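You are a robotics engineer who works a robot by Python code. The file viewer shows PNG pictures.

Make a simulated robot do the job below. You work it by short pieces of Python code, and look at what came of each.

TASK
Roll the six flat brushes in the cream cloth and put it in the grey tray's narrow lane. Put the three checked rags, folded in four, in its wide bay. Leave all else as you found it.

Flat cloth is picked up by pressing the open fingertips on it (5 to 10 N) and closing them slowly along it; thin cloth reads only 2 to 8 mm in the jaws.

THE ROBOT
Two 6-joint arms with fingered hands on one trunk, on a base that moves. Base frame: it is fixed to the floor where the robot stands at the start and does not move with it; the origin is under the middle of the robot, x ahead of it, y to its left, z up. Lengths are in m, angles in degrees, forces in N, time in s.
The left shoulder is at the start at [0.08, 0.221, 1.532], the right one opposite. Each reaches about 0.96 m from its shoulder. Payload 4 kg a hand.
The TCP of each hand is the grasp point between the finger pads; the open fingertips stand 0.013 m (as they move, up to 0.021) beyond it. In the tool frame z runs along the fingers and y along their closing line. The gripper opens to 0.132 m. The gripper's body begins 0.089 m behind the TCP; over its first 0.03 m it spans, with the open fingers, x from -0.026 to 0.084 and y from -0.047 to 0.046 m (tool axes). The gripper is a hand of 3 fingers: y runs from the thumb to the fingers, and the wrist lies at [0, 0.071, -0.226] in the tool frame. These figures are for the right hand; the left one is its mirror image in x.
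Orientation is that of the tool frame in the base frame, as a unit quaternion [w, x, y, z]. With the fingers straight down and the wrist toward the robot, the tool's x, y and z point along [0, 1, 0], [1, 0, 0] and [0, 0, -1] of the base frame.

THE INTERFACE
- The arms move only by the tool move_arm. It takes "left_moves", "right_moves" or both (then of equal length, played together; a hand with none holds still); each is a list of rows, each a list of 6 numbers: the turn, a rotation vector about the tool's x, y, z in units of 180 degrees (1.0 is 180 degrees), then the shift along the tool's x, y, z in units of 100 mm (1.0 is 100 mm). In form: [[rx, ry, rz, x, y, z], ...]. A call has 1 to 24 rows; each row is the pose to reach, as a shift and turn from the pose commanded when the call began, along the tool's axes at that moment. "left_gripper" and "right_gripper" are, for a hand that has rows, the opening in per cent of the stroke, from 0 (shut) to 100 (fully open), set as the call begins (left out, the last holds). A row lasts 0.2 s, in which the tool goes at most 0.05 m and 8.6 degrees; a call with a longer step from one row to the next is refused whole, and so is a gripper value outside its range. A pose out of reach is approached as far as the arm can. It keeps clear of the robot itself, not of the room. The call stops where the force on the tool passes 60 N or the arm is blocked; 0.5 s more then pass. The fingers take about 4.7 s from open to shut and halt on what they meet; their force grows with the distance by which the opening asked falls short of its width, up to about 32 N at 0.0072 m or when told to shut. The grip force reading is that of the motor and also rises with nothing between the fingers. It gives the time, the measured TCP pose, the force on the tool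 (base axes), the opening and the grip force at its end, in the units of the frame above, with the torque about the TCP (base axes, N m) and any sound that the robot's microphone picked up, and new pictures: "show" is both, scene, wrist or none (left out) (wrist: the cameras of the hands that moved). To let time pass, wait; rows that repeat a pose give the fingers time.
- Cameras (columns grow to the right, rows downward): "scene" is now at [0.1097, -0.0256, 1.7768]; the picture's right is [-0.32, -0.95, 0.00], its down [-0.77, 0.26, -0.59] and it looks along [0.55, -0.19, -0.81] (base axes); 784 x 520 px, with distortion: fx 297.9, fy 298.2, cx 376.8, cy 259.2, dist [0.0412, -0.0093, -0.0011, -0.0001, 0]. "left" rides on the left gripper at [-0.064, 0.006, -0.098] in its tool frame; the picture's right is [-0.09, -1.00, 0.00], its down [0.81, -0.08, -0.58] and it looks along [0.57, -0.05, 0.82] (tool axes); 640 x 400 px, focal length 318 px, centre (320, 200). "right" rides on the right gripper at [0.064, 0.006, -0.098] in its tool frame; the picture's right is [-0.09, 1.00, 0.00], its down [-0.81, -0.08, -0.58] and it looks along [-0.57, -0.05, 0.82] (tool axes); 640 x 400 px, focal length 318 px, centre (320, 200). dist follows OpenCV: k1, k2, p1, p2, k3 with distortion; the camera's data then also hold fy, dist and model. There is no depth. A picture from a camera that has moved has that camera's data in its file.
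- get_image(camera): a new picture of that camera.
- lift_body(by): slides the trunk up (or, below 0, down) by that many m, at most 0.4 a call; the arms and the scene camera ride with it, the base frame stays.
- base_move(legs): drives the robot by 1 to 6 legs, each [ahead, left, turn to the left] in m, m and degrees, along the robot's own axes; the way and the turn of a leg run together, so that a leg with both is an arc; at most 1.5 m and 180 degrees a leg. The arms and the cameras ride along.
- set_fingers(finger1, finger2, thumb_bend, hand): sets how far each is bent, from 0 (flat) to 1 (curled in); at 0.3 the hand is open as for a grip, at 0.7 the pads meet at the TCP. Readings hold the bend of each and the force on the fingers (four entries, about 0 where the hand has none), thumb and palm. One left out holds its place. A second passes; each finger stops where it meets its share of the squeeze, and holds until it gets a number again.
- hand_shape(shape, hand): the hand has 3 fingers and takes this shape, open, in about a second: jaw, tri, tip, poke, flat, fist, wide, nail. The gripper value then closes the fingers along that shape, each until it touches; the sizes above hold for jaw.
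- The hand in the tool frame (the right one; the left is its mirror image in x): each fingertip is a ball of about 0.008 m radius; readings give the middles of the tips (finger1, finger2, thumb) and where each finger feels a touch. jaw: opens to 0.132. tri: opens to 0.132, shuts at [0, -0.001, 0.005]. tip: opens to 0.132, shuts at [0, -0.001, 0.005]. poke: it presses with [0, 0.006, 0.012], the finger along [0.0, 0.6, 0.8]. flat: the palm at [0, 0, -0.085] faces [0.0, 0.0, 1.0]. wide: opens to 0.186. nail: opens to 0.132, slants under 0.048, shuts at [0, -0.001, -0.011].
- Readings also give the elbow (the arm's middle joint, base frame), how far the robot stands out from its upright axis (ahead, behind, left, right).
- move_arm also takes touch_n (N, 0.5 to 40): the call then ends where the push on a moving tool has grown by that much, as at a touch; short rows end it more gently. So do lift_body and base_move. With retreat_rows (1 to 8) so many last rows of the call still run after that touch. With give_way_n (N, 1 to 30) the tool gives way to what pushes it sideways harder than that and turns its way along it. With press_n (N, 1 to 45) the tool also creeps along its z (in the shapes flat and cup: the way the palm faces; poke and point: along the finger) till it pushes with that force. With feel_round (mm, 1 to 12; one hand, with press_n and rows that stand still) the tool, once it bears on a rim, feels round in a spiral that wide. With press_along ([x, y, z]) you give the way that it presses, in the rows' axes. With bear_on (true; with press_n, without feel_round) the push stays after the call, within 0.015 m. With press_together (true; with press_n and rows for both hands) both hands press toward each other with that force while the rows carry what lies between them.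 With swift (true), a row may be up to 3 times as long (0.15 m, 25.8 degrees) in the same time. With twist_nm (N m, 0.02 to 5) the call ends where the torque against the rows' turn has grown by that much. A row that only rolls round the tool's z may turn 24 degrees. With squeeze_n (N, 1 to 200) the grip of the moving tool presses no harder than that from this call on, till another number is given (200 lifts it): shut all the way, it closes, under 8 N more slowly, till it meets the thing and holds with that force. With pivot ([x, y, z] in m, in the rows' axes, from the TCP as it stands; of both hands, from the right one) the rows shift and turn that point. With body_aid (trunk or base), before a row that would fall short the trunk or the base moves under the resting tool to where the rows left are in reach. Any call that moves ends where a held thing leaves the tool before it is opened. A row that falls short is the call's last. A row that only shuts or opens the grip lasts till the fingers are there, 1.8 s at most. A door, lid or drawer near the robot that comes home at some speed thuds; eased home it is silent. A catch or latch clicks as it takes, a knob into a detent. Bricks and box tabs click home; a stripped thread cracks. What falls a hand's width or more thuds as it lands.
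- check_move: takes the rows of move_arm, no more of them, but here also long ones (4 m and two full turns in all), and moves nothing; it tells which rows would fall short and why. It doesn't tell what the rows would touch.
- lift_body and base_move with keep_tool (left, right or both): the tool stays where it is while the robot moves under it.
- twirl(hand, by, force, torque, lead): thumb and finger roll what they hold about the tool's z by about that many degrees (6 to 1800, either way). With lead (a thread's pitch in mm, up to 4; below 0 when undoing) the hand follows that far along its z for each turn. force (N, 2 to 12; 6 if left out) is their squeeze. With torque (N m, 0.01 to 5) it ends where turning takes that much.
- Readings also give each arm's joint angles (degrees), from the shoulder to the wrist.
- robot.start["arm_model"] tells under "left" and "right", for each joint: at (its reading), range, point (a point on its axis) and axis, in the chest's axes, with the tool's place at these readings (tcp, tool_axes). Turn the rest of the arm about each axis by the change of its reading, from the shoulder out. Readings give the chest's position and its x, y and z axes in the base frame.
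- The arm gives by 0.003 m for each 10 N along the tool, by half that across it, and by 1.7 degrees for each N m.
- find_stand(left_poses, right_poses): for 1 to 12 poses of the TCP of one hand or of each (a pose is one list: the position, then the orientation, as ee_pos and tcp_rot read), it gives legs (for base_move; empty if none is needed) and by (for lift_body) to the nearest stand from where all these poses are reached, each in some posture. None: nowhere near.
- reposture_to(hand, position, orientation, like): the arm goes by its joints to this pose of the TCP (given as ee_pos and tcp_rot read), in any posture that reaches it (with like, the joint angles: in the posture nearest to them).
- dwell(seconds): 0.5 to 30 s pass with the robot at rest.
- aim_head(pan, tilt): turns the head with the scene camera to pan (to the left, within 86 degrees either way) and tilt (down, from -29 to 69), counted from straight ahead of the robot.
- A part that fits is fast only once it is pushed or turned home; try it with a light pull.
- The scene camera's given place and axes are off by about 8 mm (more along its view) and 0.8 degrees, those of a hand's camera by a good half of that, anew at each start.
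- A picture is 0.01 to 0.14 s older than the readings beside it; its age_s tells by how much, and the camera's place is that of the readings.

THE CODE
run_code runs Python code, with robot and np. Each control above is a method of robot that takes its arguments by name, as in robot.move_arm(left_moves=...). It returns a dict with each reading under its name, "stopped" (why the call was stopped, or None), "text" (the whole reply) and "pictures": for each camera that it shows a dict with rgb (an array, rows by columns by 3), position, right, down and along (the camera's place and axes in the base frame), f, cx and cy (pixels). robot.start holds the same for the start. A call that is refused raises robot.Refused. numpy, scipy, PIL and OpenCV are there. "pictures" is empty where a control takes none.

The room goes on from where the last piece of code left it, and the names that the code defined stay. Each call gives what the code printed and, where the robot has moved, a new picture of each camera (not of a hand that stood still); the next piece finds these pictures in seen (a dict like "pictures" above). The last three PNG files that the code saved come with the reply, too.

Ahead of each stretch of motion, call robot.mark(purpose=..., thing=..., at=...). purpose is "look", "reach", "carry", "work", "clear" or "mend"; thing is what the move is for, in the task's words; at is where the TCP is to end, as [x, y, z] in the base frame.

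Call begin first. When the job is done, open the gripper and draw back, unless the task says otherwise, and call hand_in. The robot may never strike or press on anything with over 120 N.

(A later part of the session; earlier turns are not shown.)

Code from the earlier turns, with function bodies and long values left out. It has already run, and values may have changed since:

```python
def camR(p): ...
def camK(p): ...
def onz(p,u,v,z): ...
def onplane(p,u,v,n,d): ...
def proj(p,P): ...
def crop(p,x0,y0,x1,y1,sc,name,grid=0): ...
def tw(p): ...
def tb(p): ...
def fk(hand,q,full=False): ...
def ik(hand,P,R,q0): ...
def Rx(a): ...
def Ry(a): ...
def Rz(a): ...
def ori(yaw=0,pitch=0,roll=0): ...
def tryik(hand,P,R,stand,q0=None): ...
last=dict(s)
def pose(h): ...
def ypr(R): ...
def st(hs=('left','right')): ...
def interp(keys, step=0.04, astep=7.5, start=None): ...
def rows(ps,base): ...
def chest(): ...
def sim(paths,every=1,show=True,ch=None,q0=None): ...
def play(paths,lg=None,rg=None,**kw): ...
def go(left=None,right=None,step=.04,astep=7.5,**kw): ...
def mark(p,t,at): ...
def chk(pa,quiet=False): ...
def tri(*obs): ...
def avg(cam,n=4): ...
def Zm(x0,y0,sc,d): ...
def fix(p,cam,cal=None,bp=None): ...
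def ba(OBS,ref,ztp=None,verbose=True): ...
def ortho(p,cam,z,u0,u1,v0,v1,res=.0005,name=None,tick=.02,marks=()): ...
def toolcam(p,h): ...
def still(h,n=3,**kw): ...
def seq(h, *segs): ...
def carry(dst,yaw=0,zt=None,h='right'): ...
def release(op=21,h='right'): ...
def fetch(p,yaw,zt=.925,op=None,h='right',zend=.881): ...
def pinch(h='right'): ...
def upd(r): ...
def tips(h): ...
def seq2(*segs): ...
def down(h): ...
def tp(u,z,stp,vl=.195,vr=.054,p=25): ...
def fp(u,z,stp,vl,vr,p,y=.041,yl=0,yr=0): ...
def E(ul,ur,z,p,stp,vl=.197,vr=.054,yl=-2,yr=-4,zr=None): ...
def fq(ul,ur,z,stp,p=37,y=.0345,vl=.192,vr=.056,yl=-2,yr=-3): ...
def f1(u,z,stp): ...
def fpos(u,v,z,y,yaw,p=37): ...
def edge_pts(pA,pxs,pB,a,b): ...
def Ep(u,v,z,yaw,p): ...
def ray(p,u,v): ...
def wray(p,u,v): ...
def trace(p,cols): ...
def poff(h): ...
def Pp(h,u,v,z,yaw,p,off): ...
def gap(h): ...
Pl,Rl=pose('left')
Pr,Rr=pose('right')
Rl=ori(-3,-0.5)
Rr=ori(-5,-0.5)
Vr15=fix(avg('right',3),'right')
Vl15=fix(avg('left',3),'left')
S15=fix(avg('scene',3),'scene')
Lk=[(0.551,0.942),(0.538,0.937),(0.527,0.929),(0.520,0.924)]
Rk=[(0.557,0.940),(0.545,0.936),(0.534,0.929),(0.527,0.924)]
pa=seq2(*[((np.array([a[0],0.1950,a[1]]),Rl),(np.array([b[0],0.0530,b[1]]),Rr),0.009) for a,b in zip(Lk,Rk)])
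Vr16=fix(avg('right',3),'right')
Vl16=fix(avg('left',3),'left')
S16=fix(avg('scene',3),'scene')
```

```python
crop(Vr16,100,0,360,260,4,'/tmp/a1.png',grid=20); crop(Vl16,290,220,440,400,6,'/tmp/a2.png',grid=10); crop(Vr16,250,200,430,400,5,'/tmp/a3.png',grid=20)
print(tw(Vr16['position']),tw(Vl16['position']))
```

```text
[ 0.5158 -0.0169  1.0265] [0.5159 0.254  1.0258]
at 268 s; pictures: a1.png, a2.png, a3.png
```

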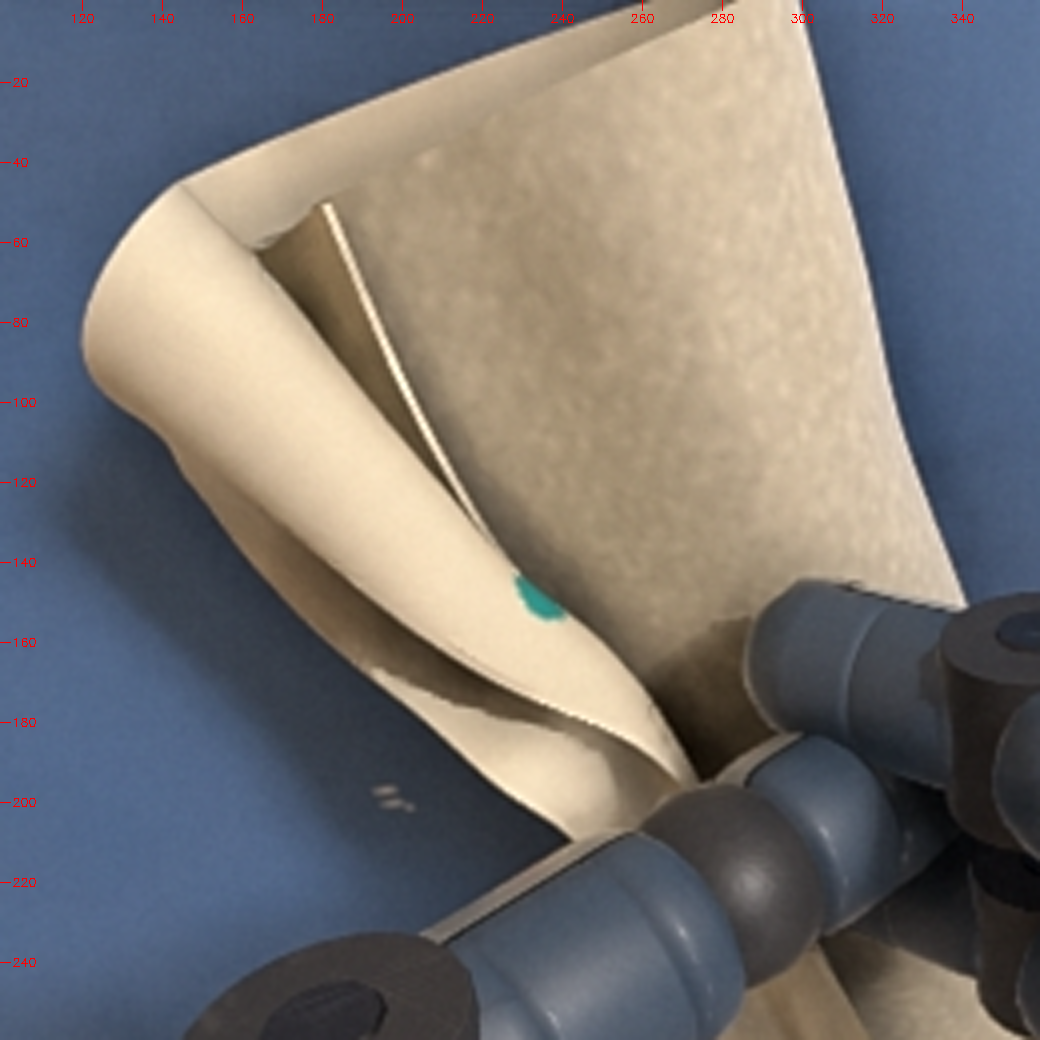

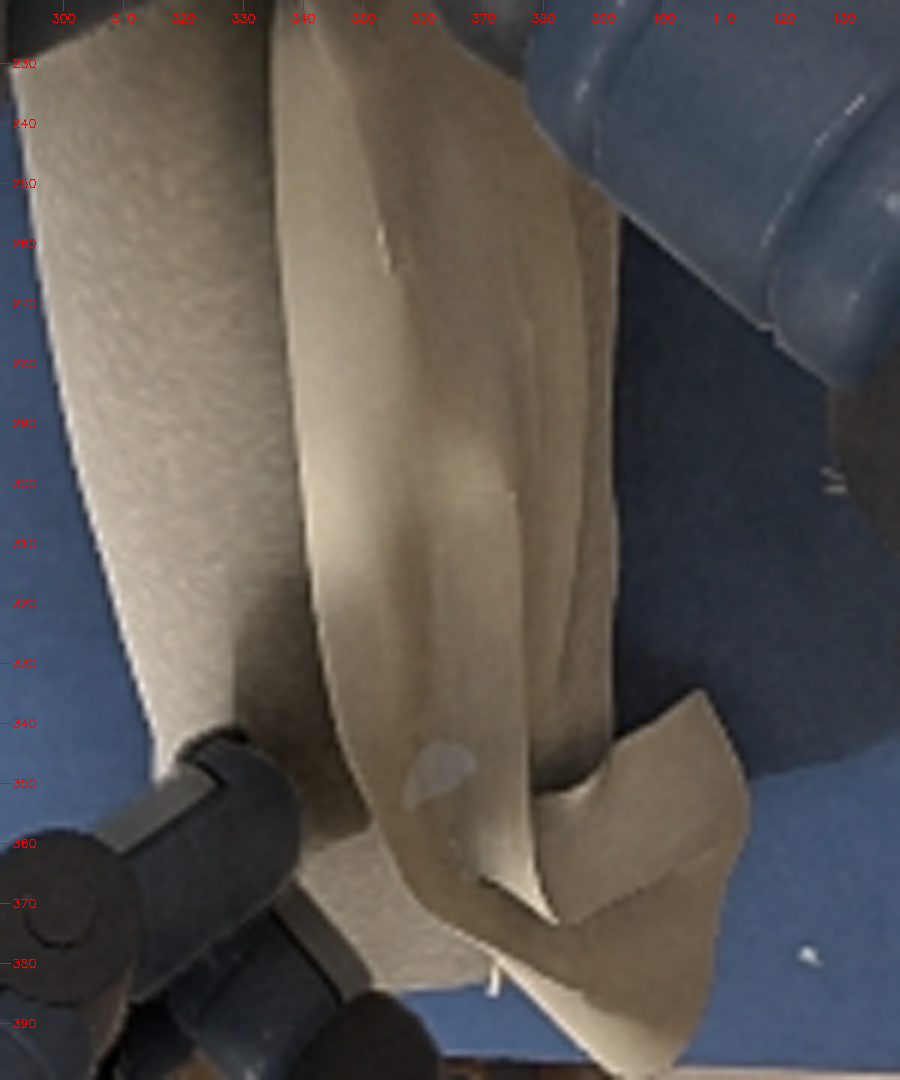

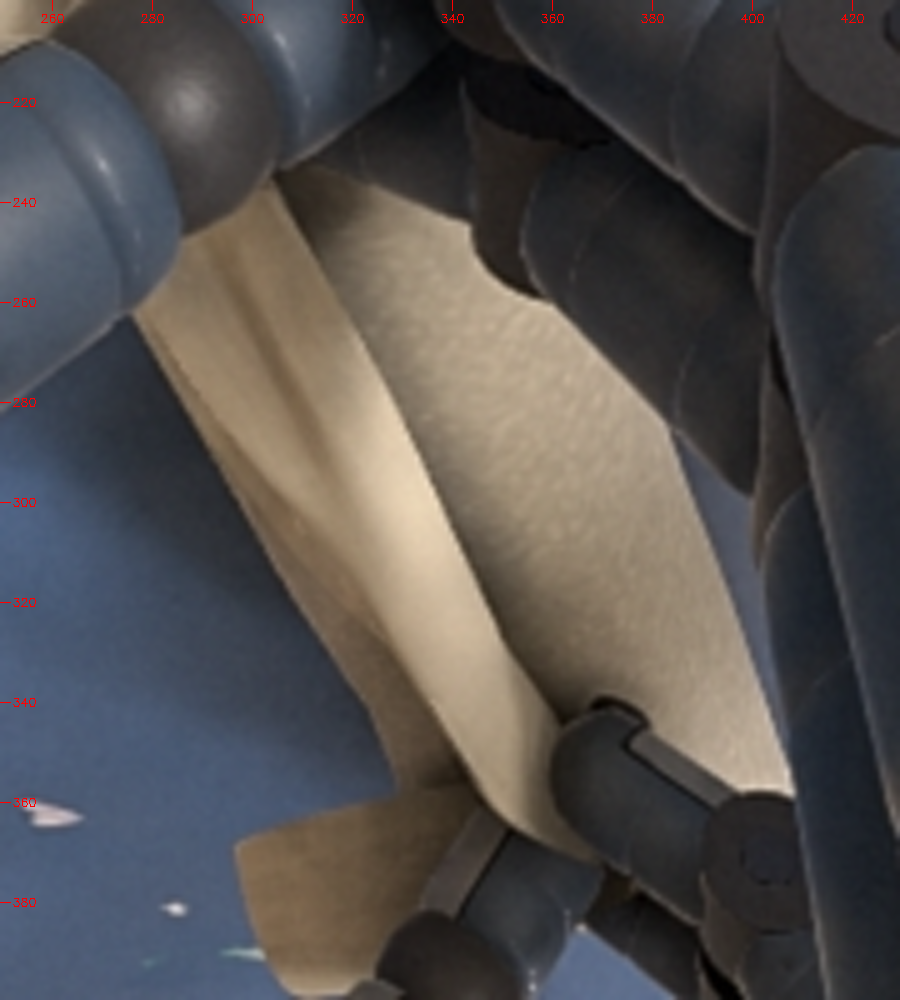

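```python
o,d=wray(Vl16,406,334)
for z in [0.885,0.895,0.905,0.915,0.925]:
    P=o+d*(z-o[2])/d[2]; print(P,proj(Vr16,tb(P)),proj(S16,tb(P)))
print('teal',tri((Vr16,234,148),(Vl16,366,375)))
print('top of side edge',tri((Vr16,121,85),(Vl16,399,400)))
print('inner corner',tri((Vr16,181,51),(Vl16,371.5,385)))
print('left corner',tri((Vl16,473,122),(Vr16,297,369)))
print('left side-edge top',tri((Vl16,465,95),(Vr16,305,396)))
for px in [(386,322),(400,321),(420,319.5),(438,318)]: print('near',tw(onz(S16,*px,0.886)))
for px in [(400,301.5),(420,300),(432,299.3)]: print('far',tw(onz(S16,*px,0.91)),tw(onz(S16,*px,0.92)))
for px in [(392,260),(392,300),(391,340)]: print('far L cam',tw(onz(Vl16,*px,0.89)),tw(onz(Vl16,*px,0.90)))
for px in [(245,0),(258,80),(293,230),(315,340)]: print('near L cam',tw(onz(Vl16,*px,0.89)))
for px in [(299,0),(322,100),(390,300)]: print('near R cam',tw(onz(Vr16,*px,0.89)))
print('bottom right far',tw(onz(Vr16,145,45,0.882)),tw(onz(Vr16,145,45,0.89)))
```

```text
[0.5892 0.0326 0.885 ] [[181.5269 134.6742]] [[439.1336 296.2337]]
[0.584  0.0483 0.895 ] [[198.5545 172.069 ]] [[434.455  295.8594]]
[0.5788 0.064  0.905 ] [[215.515  209.3164]] [[429.6682 295.477 ]]
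[0.5736 0.0798 0.915 ] [[232.4087 246.4172]] [[424.7693 295.086 ]]
[0.5684 0.0955 0.925 ] [[249.2361 283.3725]] [[419.7538 294.6863]]
teal (array([0.5559, 0.0303, 0.916 ]), [0.0, 0.0])
top of side edge (array([0.584 , 0.001 , 0.9185]), [0.1, 0.1])
inner corner (array([ 0.5655, -0.004 ,  0.9065]), [0.4, 0.2])
left corner (array([0.5722, 0.2109, 0.9082]), [3.6, 1.9])
left side-edge top (array([0.565 , 0.2236, 0.9199]), [8.0, 3.6])
near [0.496  0.1886 0.886 ]
near [0.5015 0.1489 0.886 ]
near [0.5096 0.0918 0.886 ]
near [0.5175 0.0403 0.886 ]
far [0.551 0.151 0.91 ] [0.5457 0.1515 0.92  ]
far [0.5594 0.0933 0.91  ] [0.554  0.0946 0.92  ]
far [0.5638 0.0586 0.91  ] [0.5583 0.0603 0.92  ]
far L cam [0.5626 0.1162 0.89  ] [0.5592 0.1264 0.9   ]
far L cam [0.5693 0.0788 0.89  ] [0.5654 0.0917 0.9   ]
far L cam [0.5771 0.0317 0.89  ] [0.5726 0.048  0.9   ]
near L cam [0.4858 0.2448 0.89  ]
near L cam [0.4887 0.2168 0.89  ]
near L cam [0.5032 0.1358 0.89  ]
near L cam [0.5199 0.0266 0.89  ]
near R cam [ 0.523  -0.0109  0.89  ]
near R cam [0.5209 0.0264 0.89  ]
near R cam [0.4983 0.1679 0.89  ]
bottom right far [ 0.5891 -0.0061  0.882 ] [ 0.585  -0.0067  0.89  ]
at 268 s; pictures: none, as the robot has not moved
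```

```python
def tpos(u,v,z,y,yaw,p):
    # pose that puts the thumb tip centre at (u,v,z); y = half opening + 0.008
    R=ori(yaw,p); Rm=R.as_matrix() if hasattr(R,'as_matrix') else R
    return np.array([u,v,z])-Rm@np.array([0,-y,0.004]), R
yt=0.079/2+0.0085
P0,R0=pose('right')
k=[(P0+np.array([0.002,-0.004,0.022]),ori(-8,-2),0.015),(*tpos(0.600,0.028,0.940,yt,-18,-10),0.008),(*tpos(0.606,0.028,0.915,yt,-20,-12),0.01),(*tpos(0.604,0.028,0.8905,yt,-20,-12),0.01)]
for a in k: print(a[0])
pa=seq('right',*k); print(len(pa['right']) if isinstance(pa,dict) else len(pa))
print(chk(pa))
```

```text
[0.5293 0.0496 0.9463]
[0.5557 0.0428 0.9519]
[0.5627 0.0444 0.9283]
[0.5607 0.0444 0.9038]
12
every row is in reach
right fingertips at the last pose, as now bent (base frame): [[0.535, -0.157, 0.902], [0.551, -0.138, 0.9], [0.547, -0.15, 0.904]]
True
at 270 s; pictures: scene, right
```

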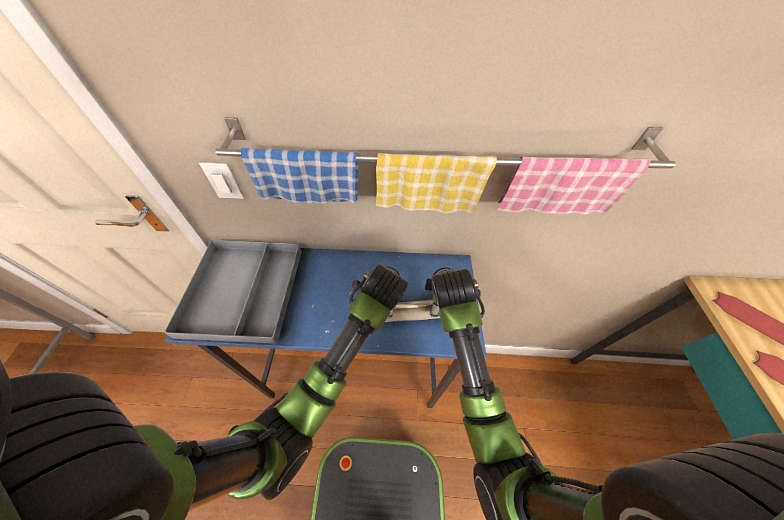

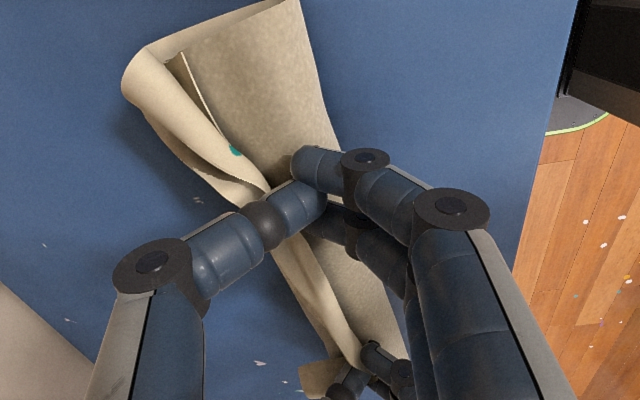

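```python
mark('mend','cream cloth far flap, right corner',k[-1][0])
pa=seq('right',(k[0][0],k[0][1],0.012),(k[1][0],k[1][1],0.0028))
r=play(pa,rg=60)
print(tips('right'),last['right_opening'])
if last['right_opening']>0.07:
    r=play(seq('right',k[2],k[3]))
st(['right']); print(tips('right'))
Vr17=fix(avg('right',3),'right'); Vl17=fix(avg('left',3),'left')
crop(Vr17,80,0,520,400,2,'/tmp/a1.png',grid=40); crop(Vl17,280,220,480,400,5,'/tmp/a2.png',grid=20)
```

```text
[[0.5078 0.0461 0.9545]
 [0.5146 0.0678 0.9532]
 [0.6006 0.0275 0.9384]] 0.0778
t 275.3 stopped None
right [0.5608 0.0449 0.904 ] ypr [-20.  -12.    0.2] F [ 1.3 -0.4  0.4] open 0.0778 grip 0.0 [0.0, 0.1, 0.0, 0.1, 0.1, 0.0] q [-13.3, 9.9, 0.0, 98.3, -18.3, -85.5, -150.2]
[[0.5131 0.0499 0.9089]
 [0.5206 0.0714 0.9073]
 [0.6047 0.0282 0.8899]]
at 276 s; pictures: scene, right, a1.png, a2.png
```

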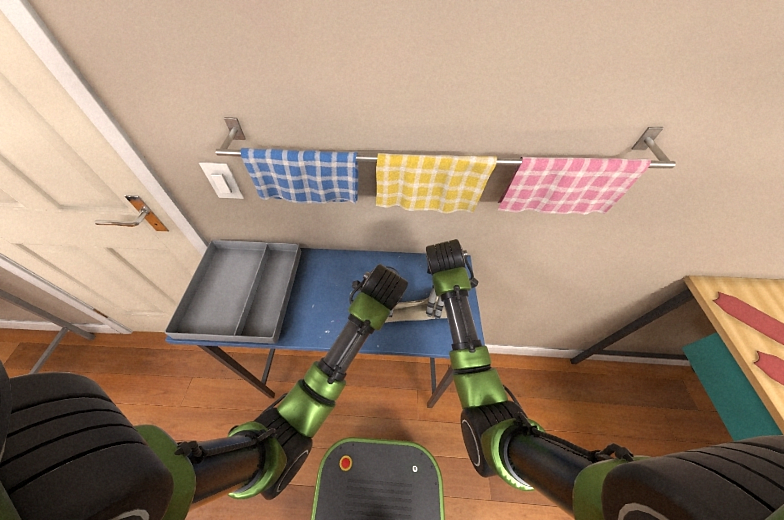

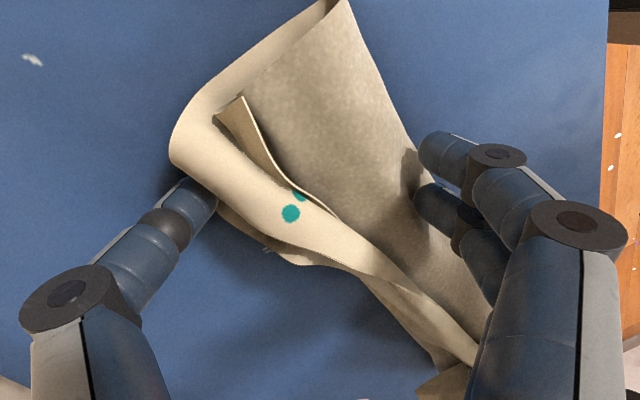

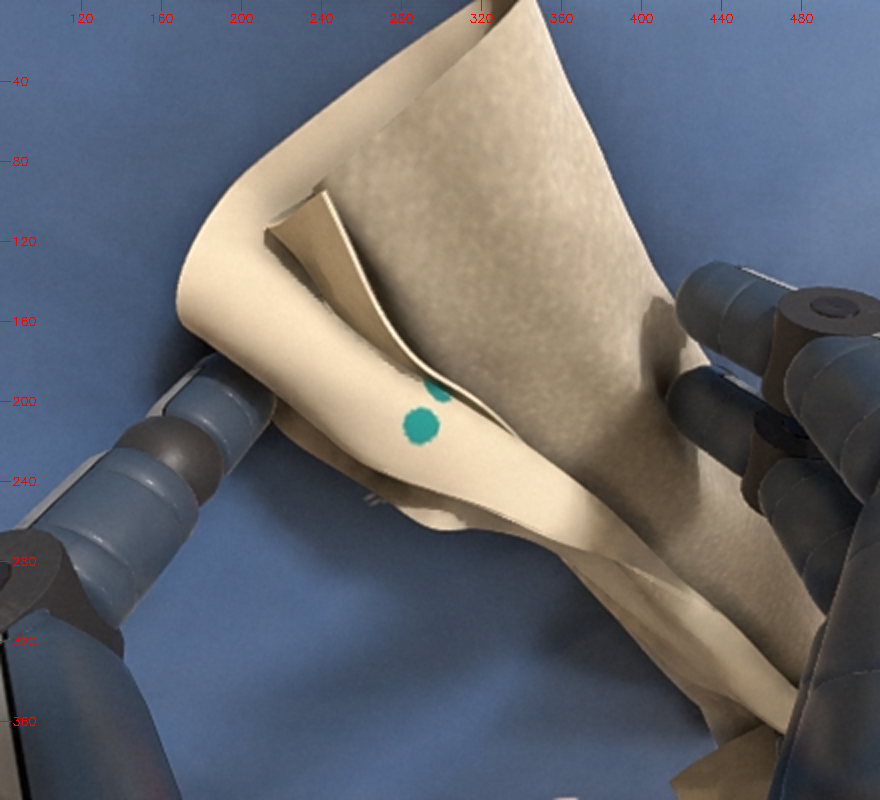

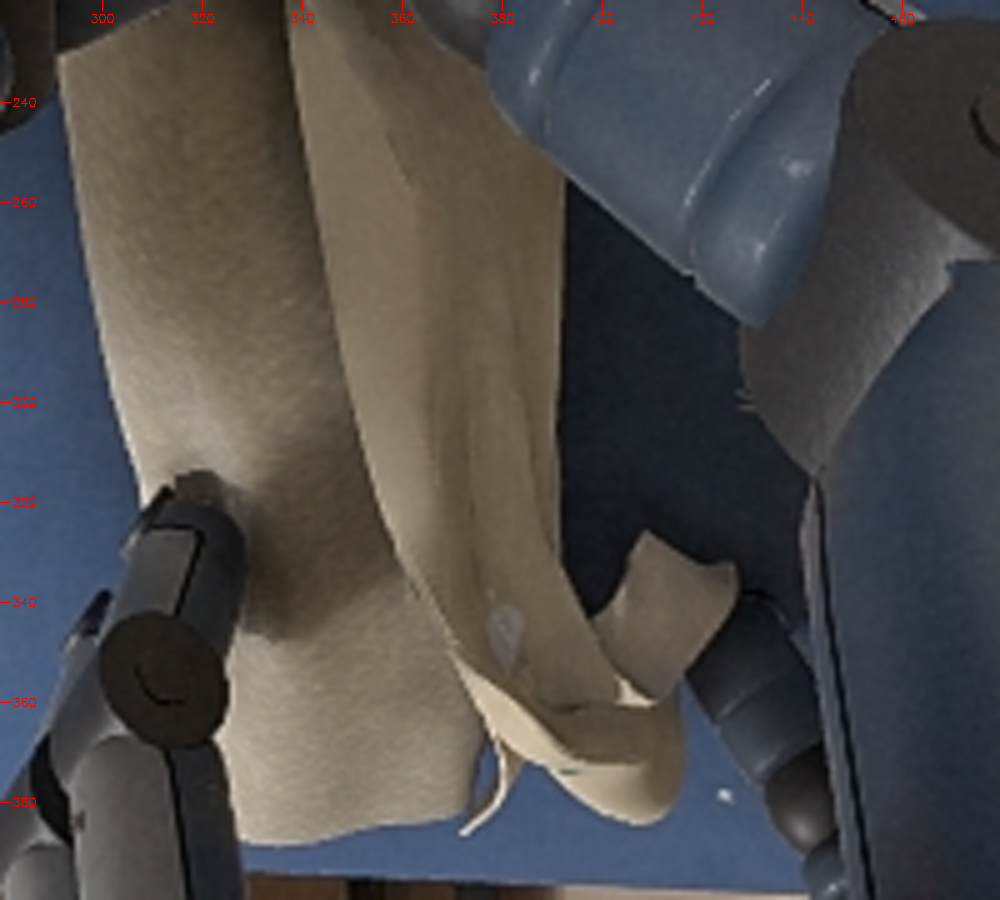

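```python
k=[(0.593,0.028,0.8915),(0.587,0.028,0.903),(0.580,0.027,0.916),(0.568,0.026,0.923)]
segs=[(*tpos(*a,yt,-20,-12),0.007) for a in k]
mark('work','cream cloth far flap, stroke over the roll',segs[-1][0])
r=play(seq('right',*segs))
st(['right']); print(tips('right'))
Vr17=fix(avg('right',3),'right'); Vl17=fix(avg('left',3),'left')
crop(Vr17,40,0,520,400,2,'/tmp/a1.png',grid=40); crop(Vl17,280,220,480,400,5,'/tmp/a2.png',grid=20)
```

```text
t 277.9 stopped None
right [0.5245 0.0419 0.9362] ypr [-20.  -12.    0.2] F [ 1.6 -0.1 -0.4] open 0.0778 grip 0.1 [0.1, 0.0, 0.0, 0.1, 0.0, 0.0] q [-14.1, 5.9, 0.0, 108.9, -18.5, -91.9, -151.5]
[[0.4768 0.047  0.9411]
 [0.4842 0.0685 0.9395]
 [0.5683 0.0252 0.9221]]
at 278 s; pictures: scene, right, a1.png, a2.png
```

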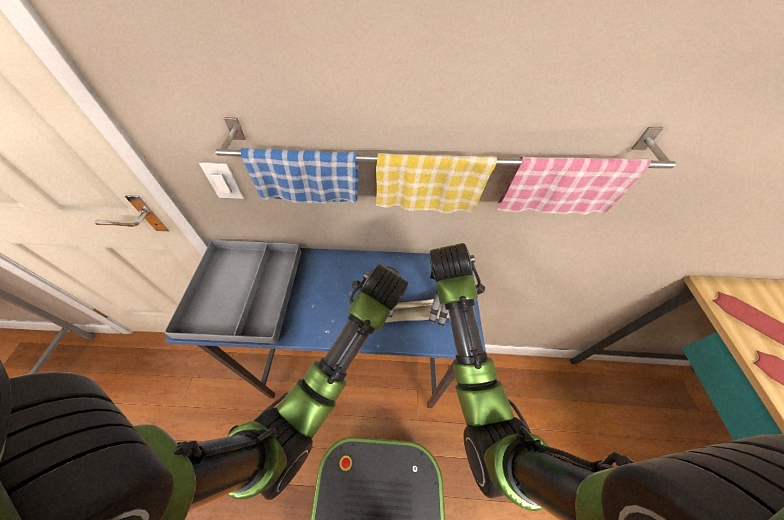

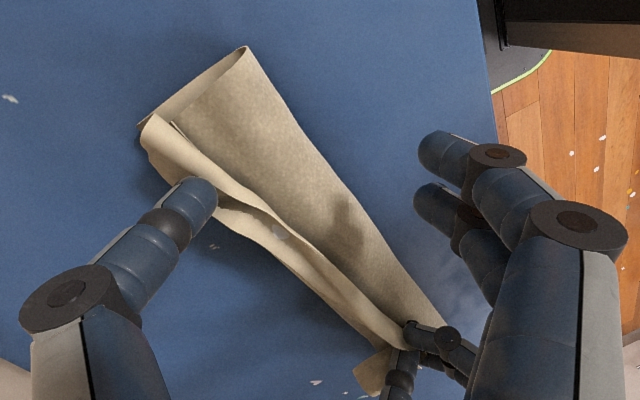

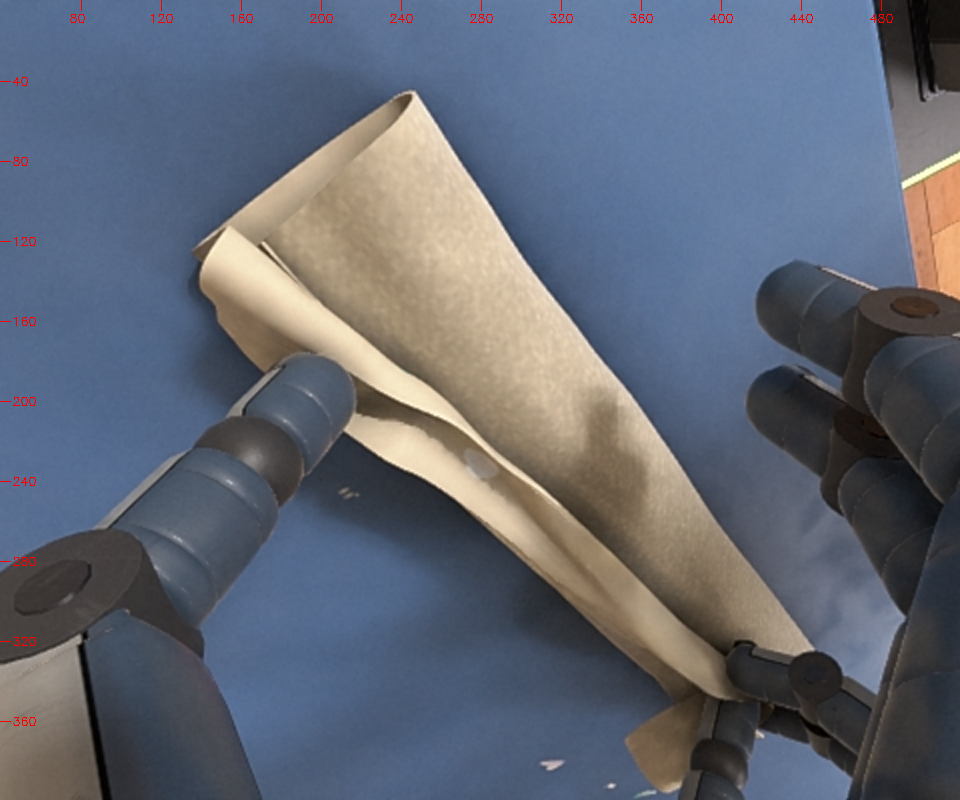

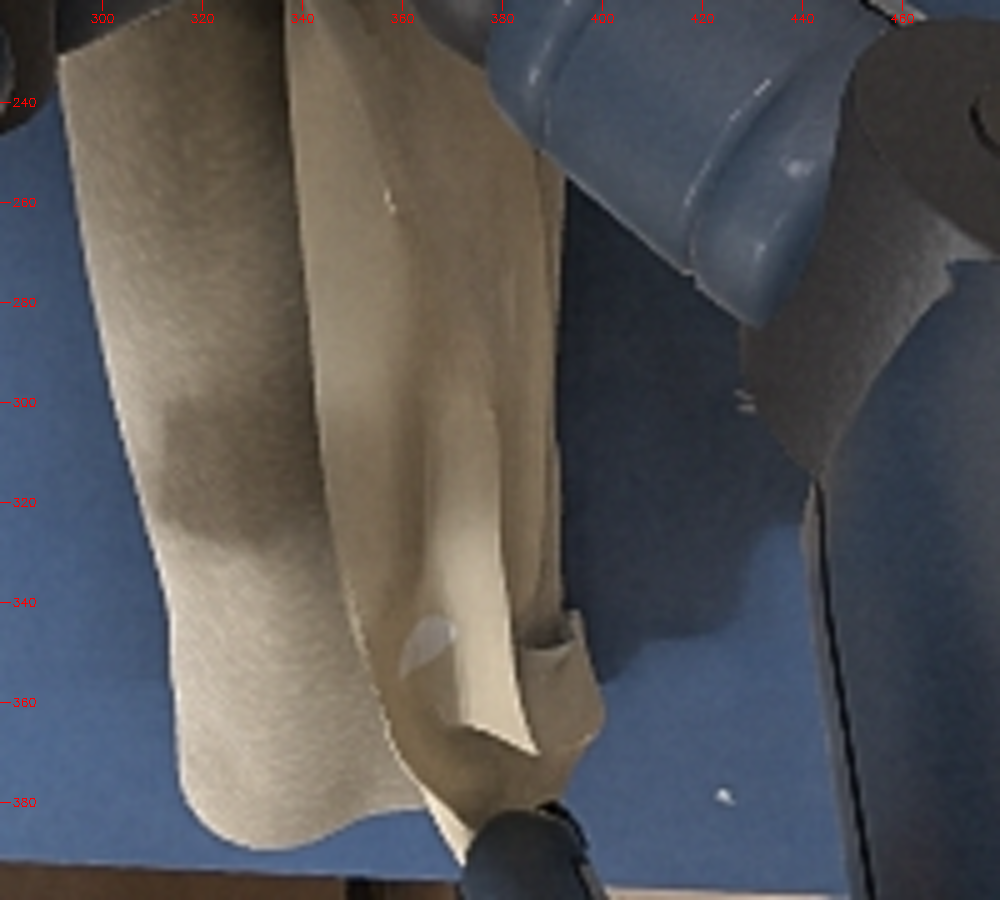

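```python
k=[(0.560,0.025,0.918),(0.548,0.024,0.915),(0.534,0.023,0.913),(0.522,0.022,0.909)]
segs=[(*tpos(*a,yt,-20,-12),0.006) for a in k]
r=play(seq('right',*segs))
st(); print(tips('right'))
Vr18=fix(avg('right',3),'right'); Vl18=fix(avg('left',3),'left'); S18=fix(avg('scene',3),'scene')
crop(Vr18,0,60,440,400,3,'/tmp/a1.png',grid=40); crop(Vl18,260,220,460,400,5,'/tmp/a2.png',grid=20); crop(S18,350,250,490,370,8,'/tmp/a3.png',grid=10)
```

```text
t 283.1 stopped None
left [0.5205 0.1946 0.9244] ypr [-3.  -0.5 -0.2] F [ 0.3 -0.5 -0.3] open 0.0 grip 31.9 [0.0, 0.1, 0.0, 0.1, 0.0, 0.0] q [-31.9, 4.2, 0.0, 107.5, -18.2, -76.4, -152.5]
right [0.4792 0.0386 0.9222] ypr [-20.  -11.9  -0.4] F [ 1.7 -0.   0.3] open 0.0778 grip 0.0 [0.0, 0.1, 0.1, 0.1, 0.1, 0.0] q [-15.6, -1.2, 0.0, 114.7, -19.6, -91.2, -149.9]
[[0.4316 0.0438 0.927 ]
 [0.439  0.0652 0.9252]
 [0.5231 0.0217 0.9083]]
at 284 s; pictures: scene, right, a1.png, a2.png, a3.png
```

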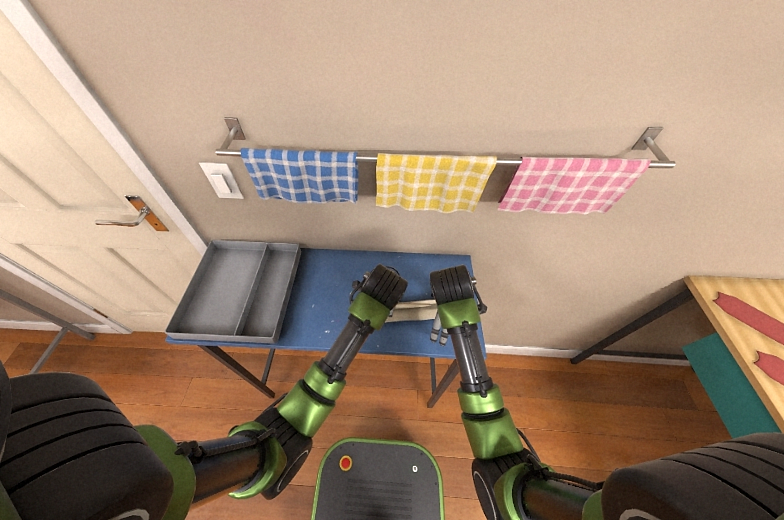

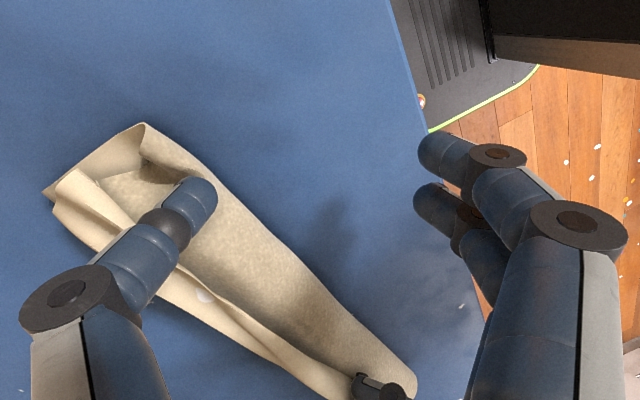

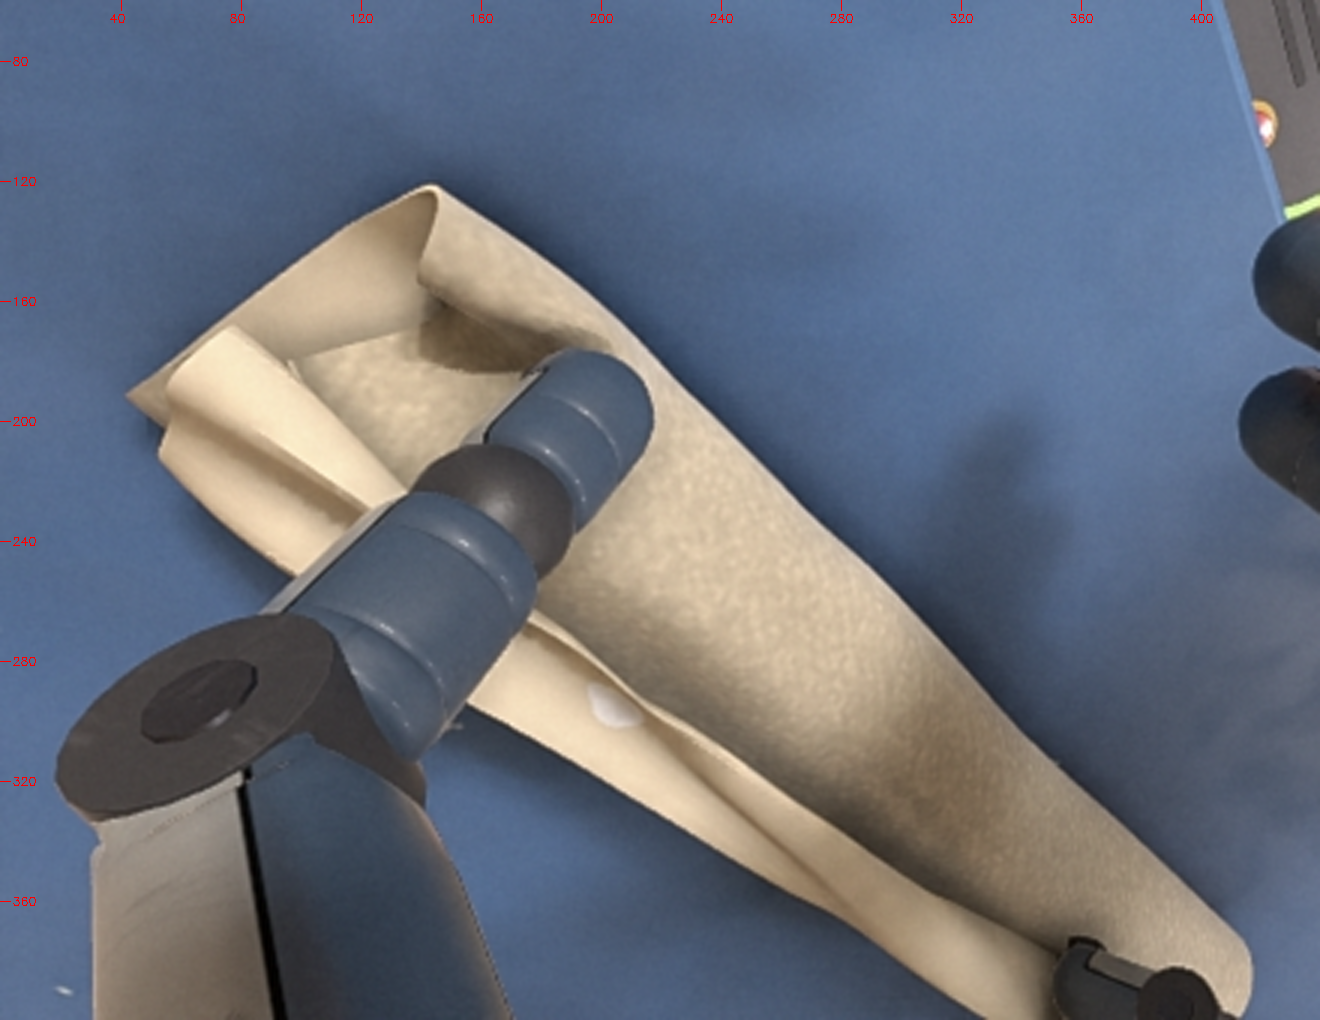

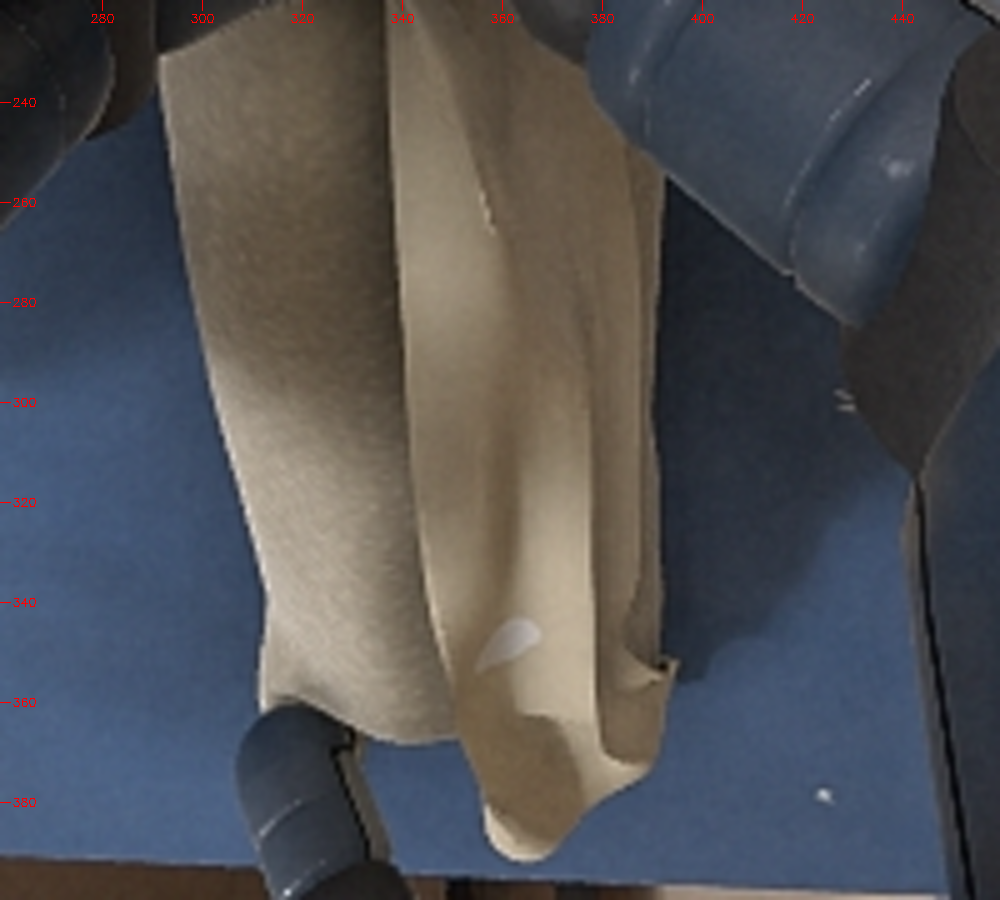

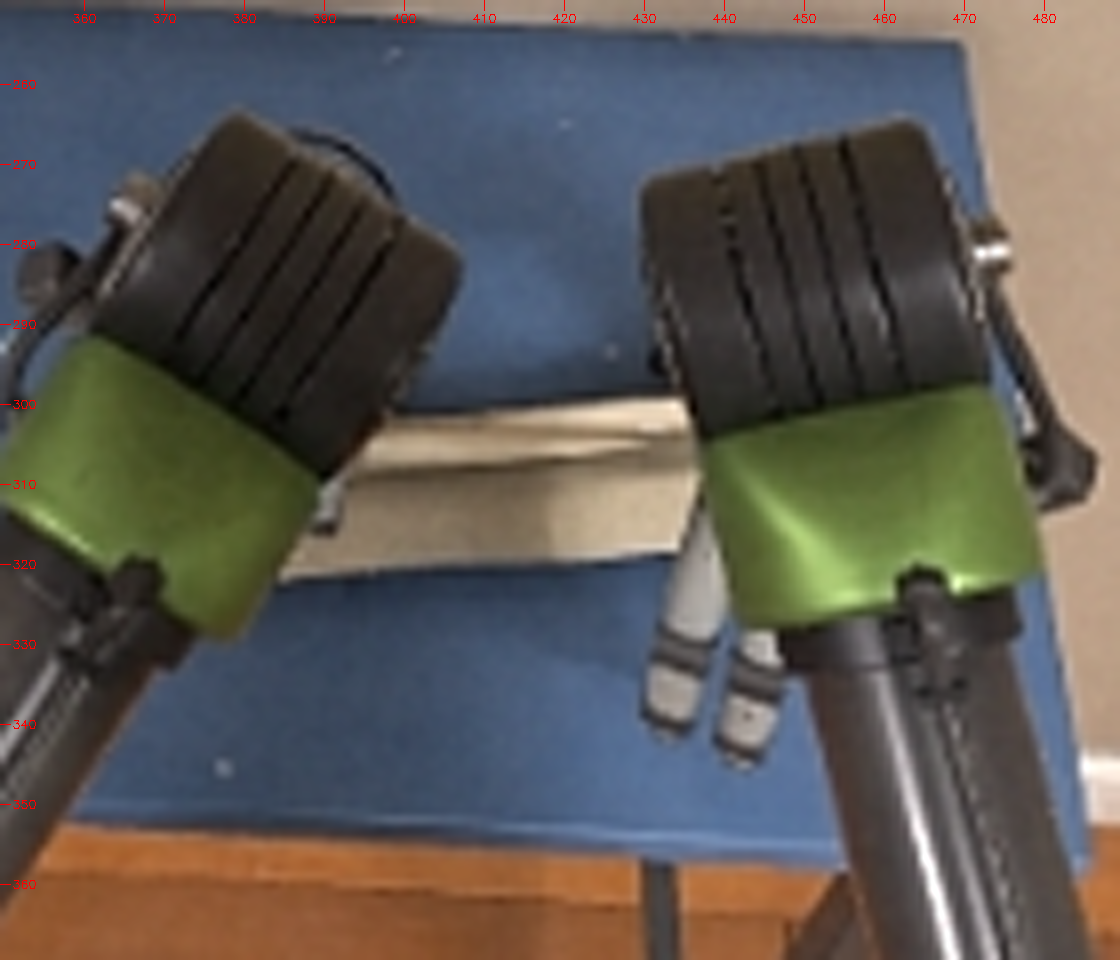

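```python
P0,R0=pose('right')
k=[(P0+np.array([0.0,0.0,0.028]),ori(-20,-10),0.015),(np.array([0.612,0.012,0.948]),ori(-20,-2),0.016),(np.array([0.622,0.008,0.922]),ori(-20,0),0.012)]
mark('mend','cream cloth far flap, right corner',k[-1][0])
pa=seq('right',*k)
if chk(pa): r=play(pa,rg=24)
st(['right']); print(tips('right'))
Vr19=fix(avg('right',4),'right'); Vl19=fix(avg('left',3),'left')
crop(Vr19,280,0,640,400,3,'/tmp/a1.png',grid=20); crop(Vl19,260,220,460,400,5,'/tmp/a2.png',grid=20)
```

```text
every row is in reach
right fingertips at the last pose, as now bent (base frame): [[0.544, -0.181, 0.917], [0.559, -0.163, 0.917], [0.625, -0.234, 0.918]]
t 287.1 stopped None
right [0.6212 0.0076 0.9219] ypr [-20.   -0.2  -0.1] F [-0.  -0.2 -0.3] open 0.0317 grip 0.0 [0.1, 0.0, 0.1, 0.0, 0.0, 0.0] q [-8.3, 11.0, 0.0, 98.5, -18.7, -73.9, -152.1]
[[ 0.5951  0.0035  0.9178]
 [ 0.6019  0.0274  0.9177]
 [ 0.6445 -0.001   0.9178]]
at 287 s; pictures: scene, right, a1.png, a2.png
```

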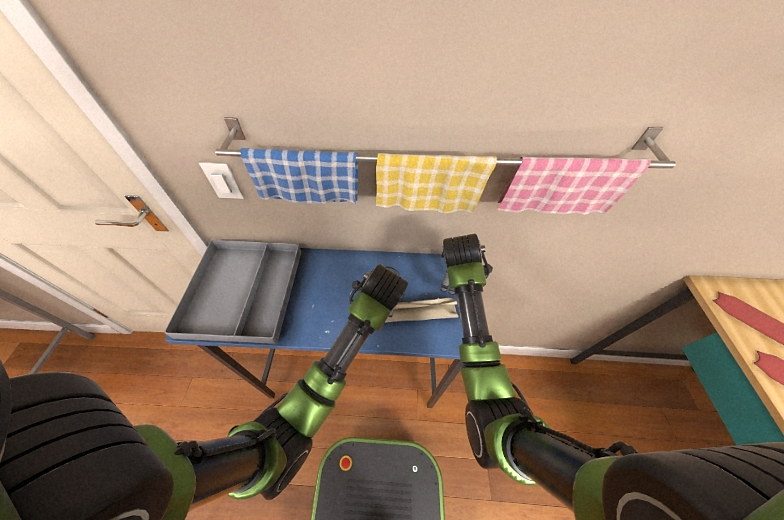

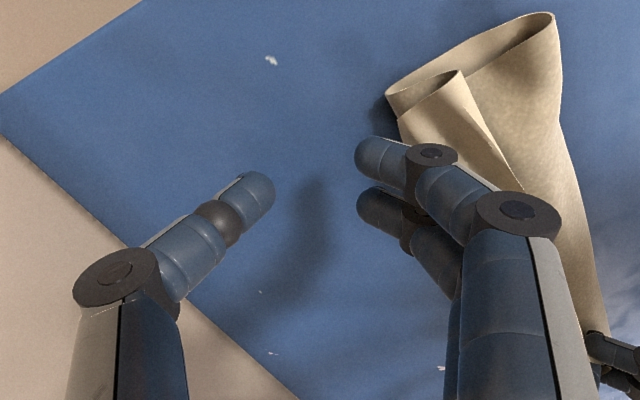

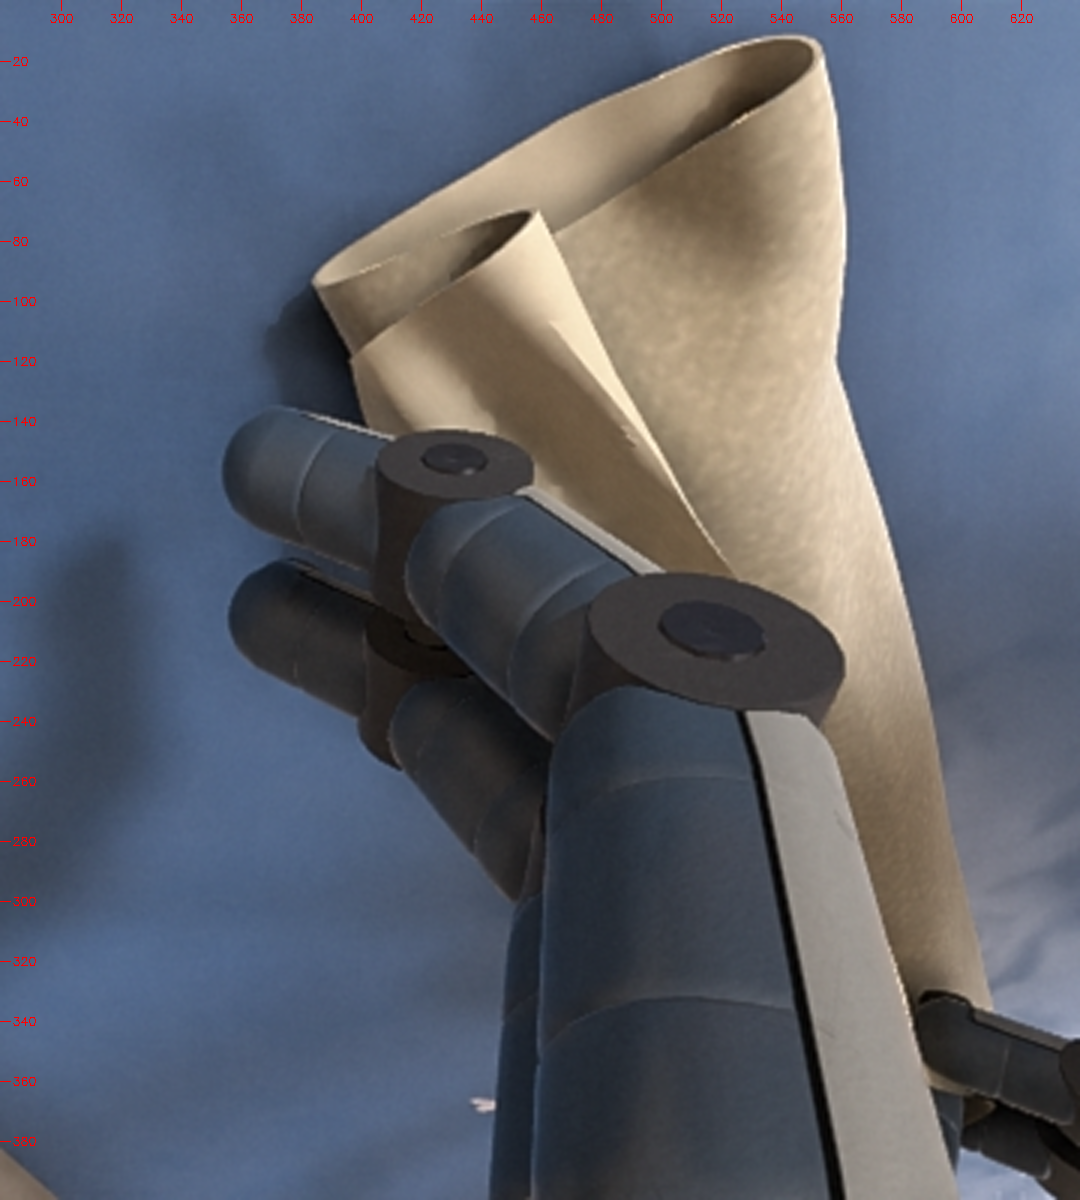

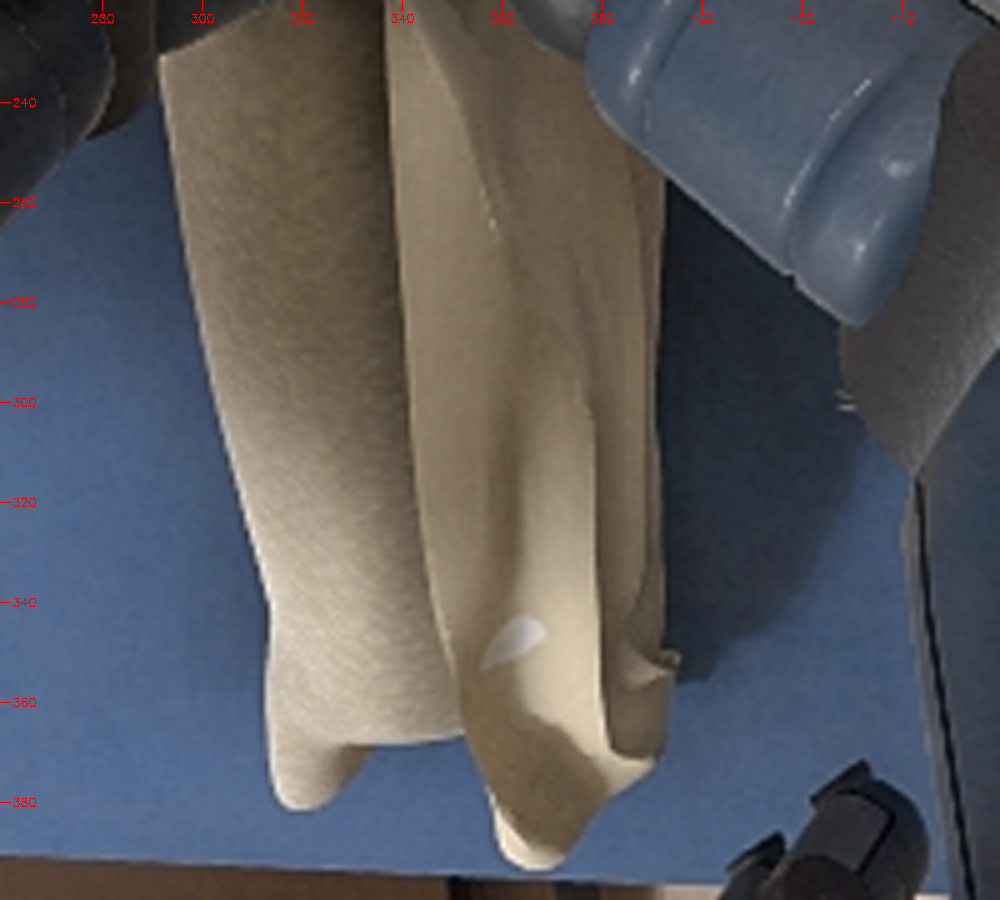

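```python
print('top fold',tri((Vr19,458,70),(Vr18,77,169)))
print('turn',tri((Vr19,396,119),(Vr18,53,211)))
print('turn L',tri((Vr19,396,119),(Vl19,390.5,371)))
print('far-bottom fold',tri((Vr19,385,93),(Vr18,42,192)))
print('near fold',tri((Vr19,551,14),(Vr18,143,121)))
o,d=wray(Vl19,395,351)
for z in [0.885,0.89,0.895,0.905]:
    P=o+d*(z-o[2])/d[2]; print(P,proj(Vr19,tb(P)))
print('white',tri((Vl19,362,348),(Vr18,204,294)))
print(last['right_joint angles'])
```

```text
top fold (array([ 0.5562, -0.0097,  0.9014]), [1.3, 1.3])
turn (array([0.582 , 0.001 , 0.8953]), [2.0, 2.0])
turn L (array([0.5817, 0.0006, 0.8976]), [1.8, 0.9])
far-bottom fold (array([ 0.5827, -0.0079,  0.8893]), [1.0, 1.0])
near fold (array([ 0.5238, -0.0136,  0.9006]), [0.6, 0.6])
[0.5853 0.0078 0.885 ] [[388.8099 124.8697]]
[0.5829 0.0166 0.89  ] [[401.8225 143.1896]]
[0.5804 0.0253 0.895 ] [[414.8502 161.5308]]
[0.5755 0.0428 0.905 ] [[440.951  198.2771]]
white (array([0.549 , 0.0609, 0.9142]), [0.8, 1.1])
[-8.3, 11.0, 0.0, 98.5, -18.7, -73.9, -152.1]
at 287 s; pictures: none, as the robot has not moved
```

```python
ol,cl=poff('left'); print(ol,cl)
k=[(Pp('left',0.531,0.1945,0.929,-3,10,ol),(np.array([0.612,0.020,0.952]),ori(-16,-3)),0.009),
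   (Pp('left',0.541,0.1945,0.937,-3,24,ol),(np.array([0.568,0.070,0.962]),ori(-8,-12)),0.009)]
mark('mend','cream cloth far edge',k[-1][1][0])
pa=seq2(*k)
if chk(pa): r=play(pa,rg=60)
st(); print(tips('right'),gap('left'))
Vr20=fix(avg('right',4),'right'); Vl20=fix(avg('left',4),'left'); S20=fix(avg('scene',3),'scene')
crop(Vr20,140,40,500,400,3,'/tmp/a1.png',grid=20); crop(Vl20,240,0,520,400,3,'/tmp/a2.png',grid=20); crop(S20,350,250,490,370,8,'/tmp/a3.png',grid=10)
```

```text
[ 0.0003 -0.0015  0.0046] [0.522  0.1943 0.9197]
every row is in reach
left fingertips at the last pose, as now bent (base frame): [[0.576, 0.014, 0.935], [0.566, -0.008, 0.934], [0.578, 0.0, 0.94]]
right fingertips at the last pose, as now bent (base frame): [[0.532, -0.125, 0.962], [0.542, -0.103, 0.962], [0.579, -0.137, 0.953]]
t 290.4 stopped None
left [0.5367 0.1946 0.9405] ypr [-2.9 23.9 -0.2] F [ 0.3 -0.8 -0.6] open 0.0 grip 31.4 [0.0, 0.0, 0.1, 0.1, 0.1, 0.1] q [-38.4, -5.7, 0.0, 112.7, -40.0, -55.5, -138.0]
right [0.5685 0.0702 0.9622] ypr [ -8.4 -11.6  -0. ] F [ 1.5 -0.2 -0.7] open 0.079 grip 0.0 [0.1, 0.0, 0.0, 0.0, 0.0, 0.0] q [-14.6, 13.2, 0.0, 104.0, -12.1, -91.1, -160.5]
[[0.5197 0.065  0.9666]
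 [0.5237 0.0885 0.9655]
 [0.6148 0.063  0.9487]] 0.0083
at 290 s; pictures: scene, right, left, a1.png, a2.png, a3.png
```

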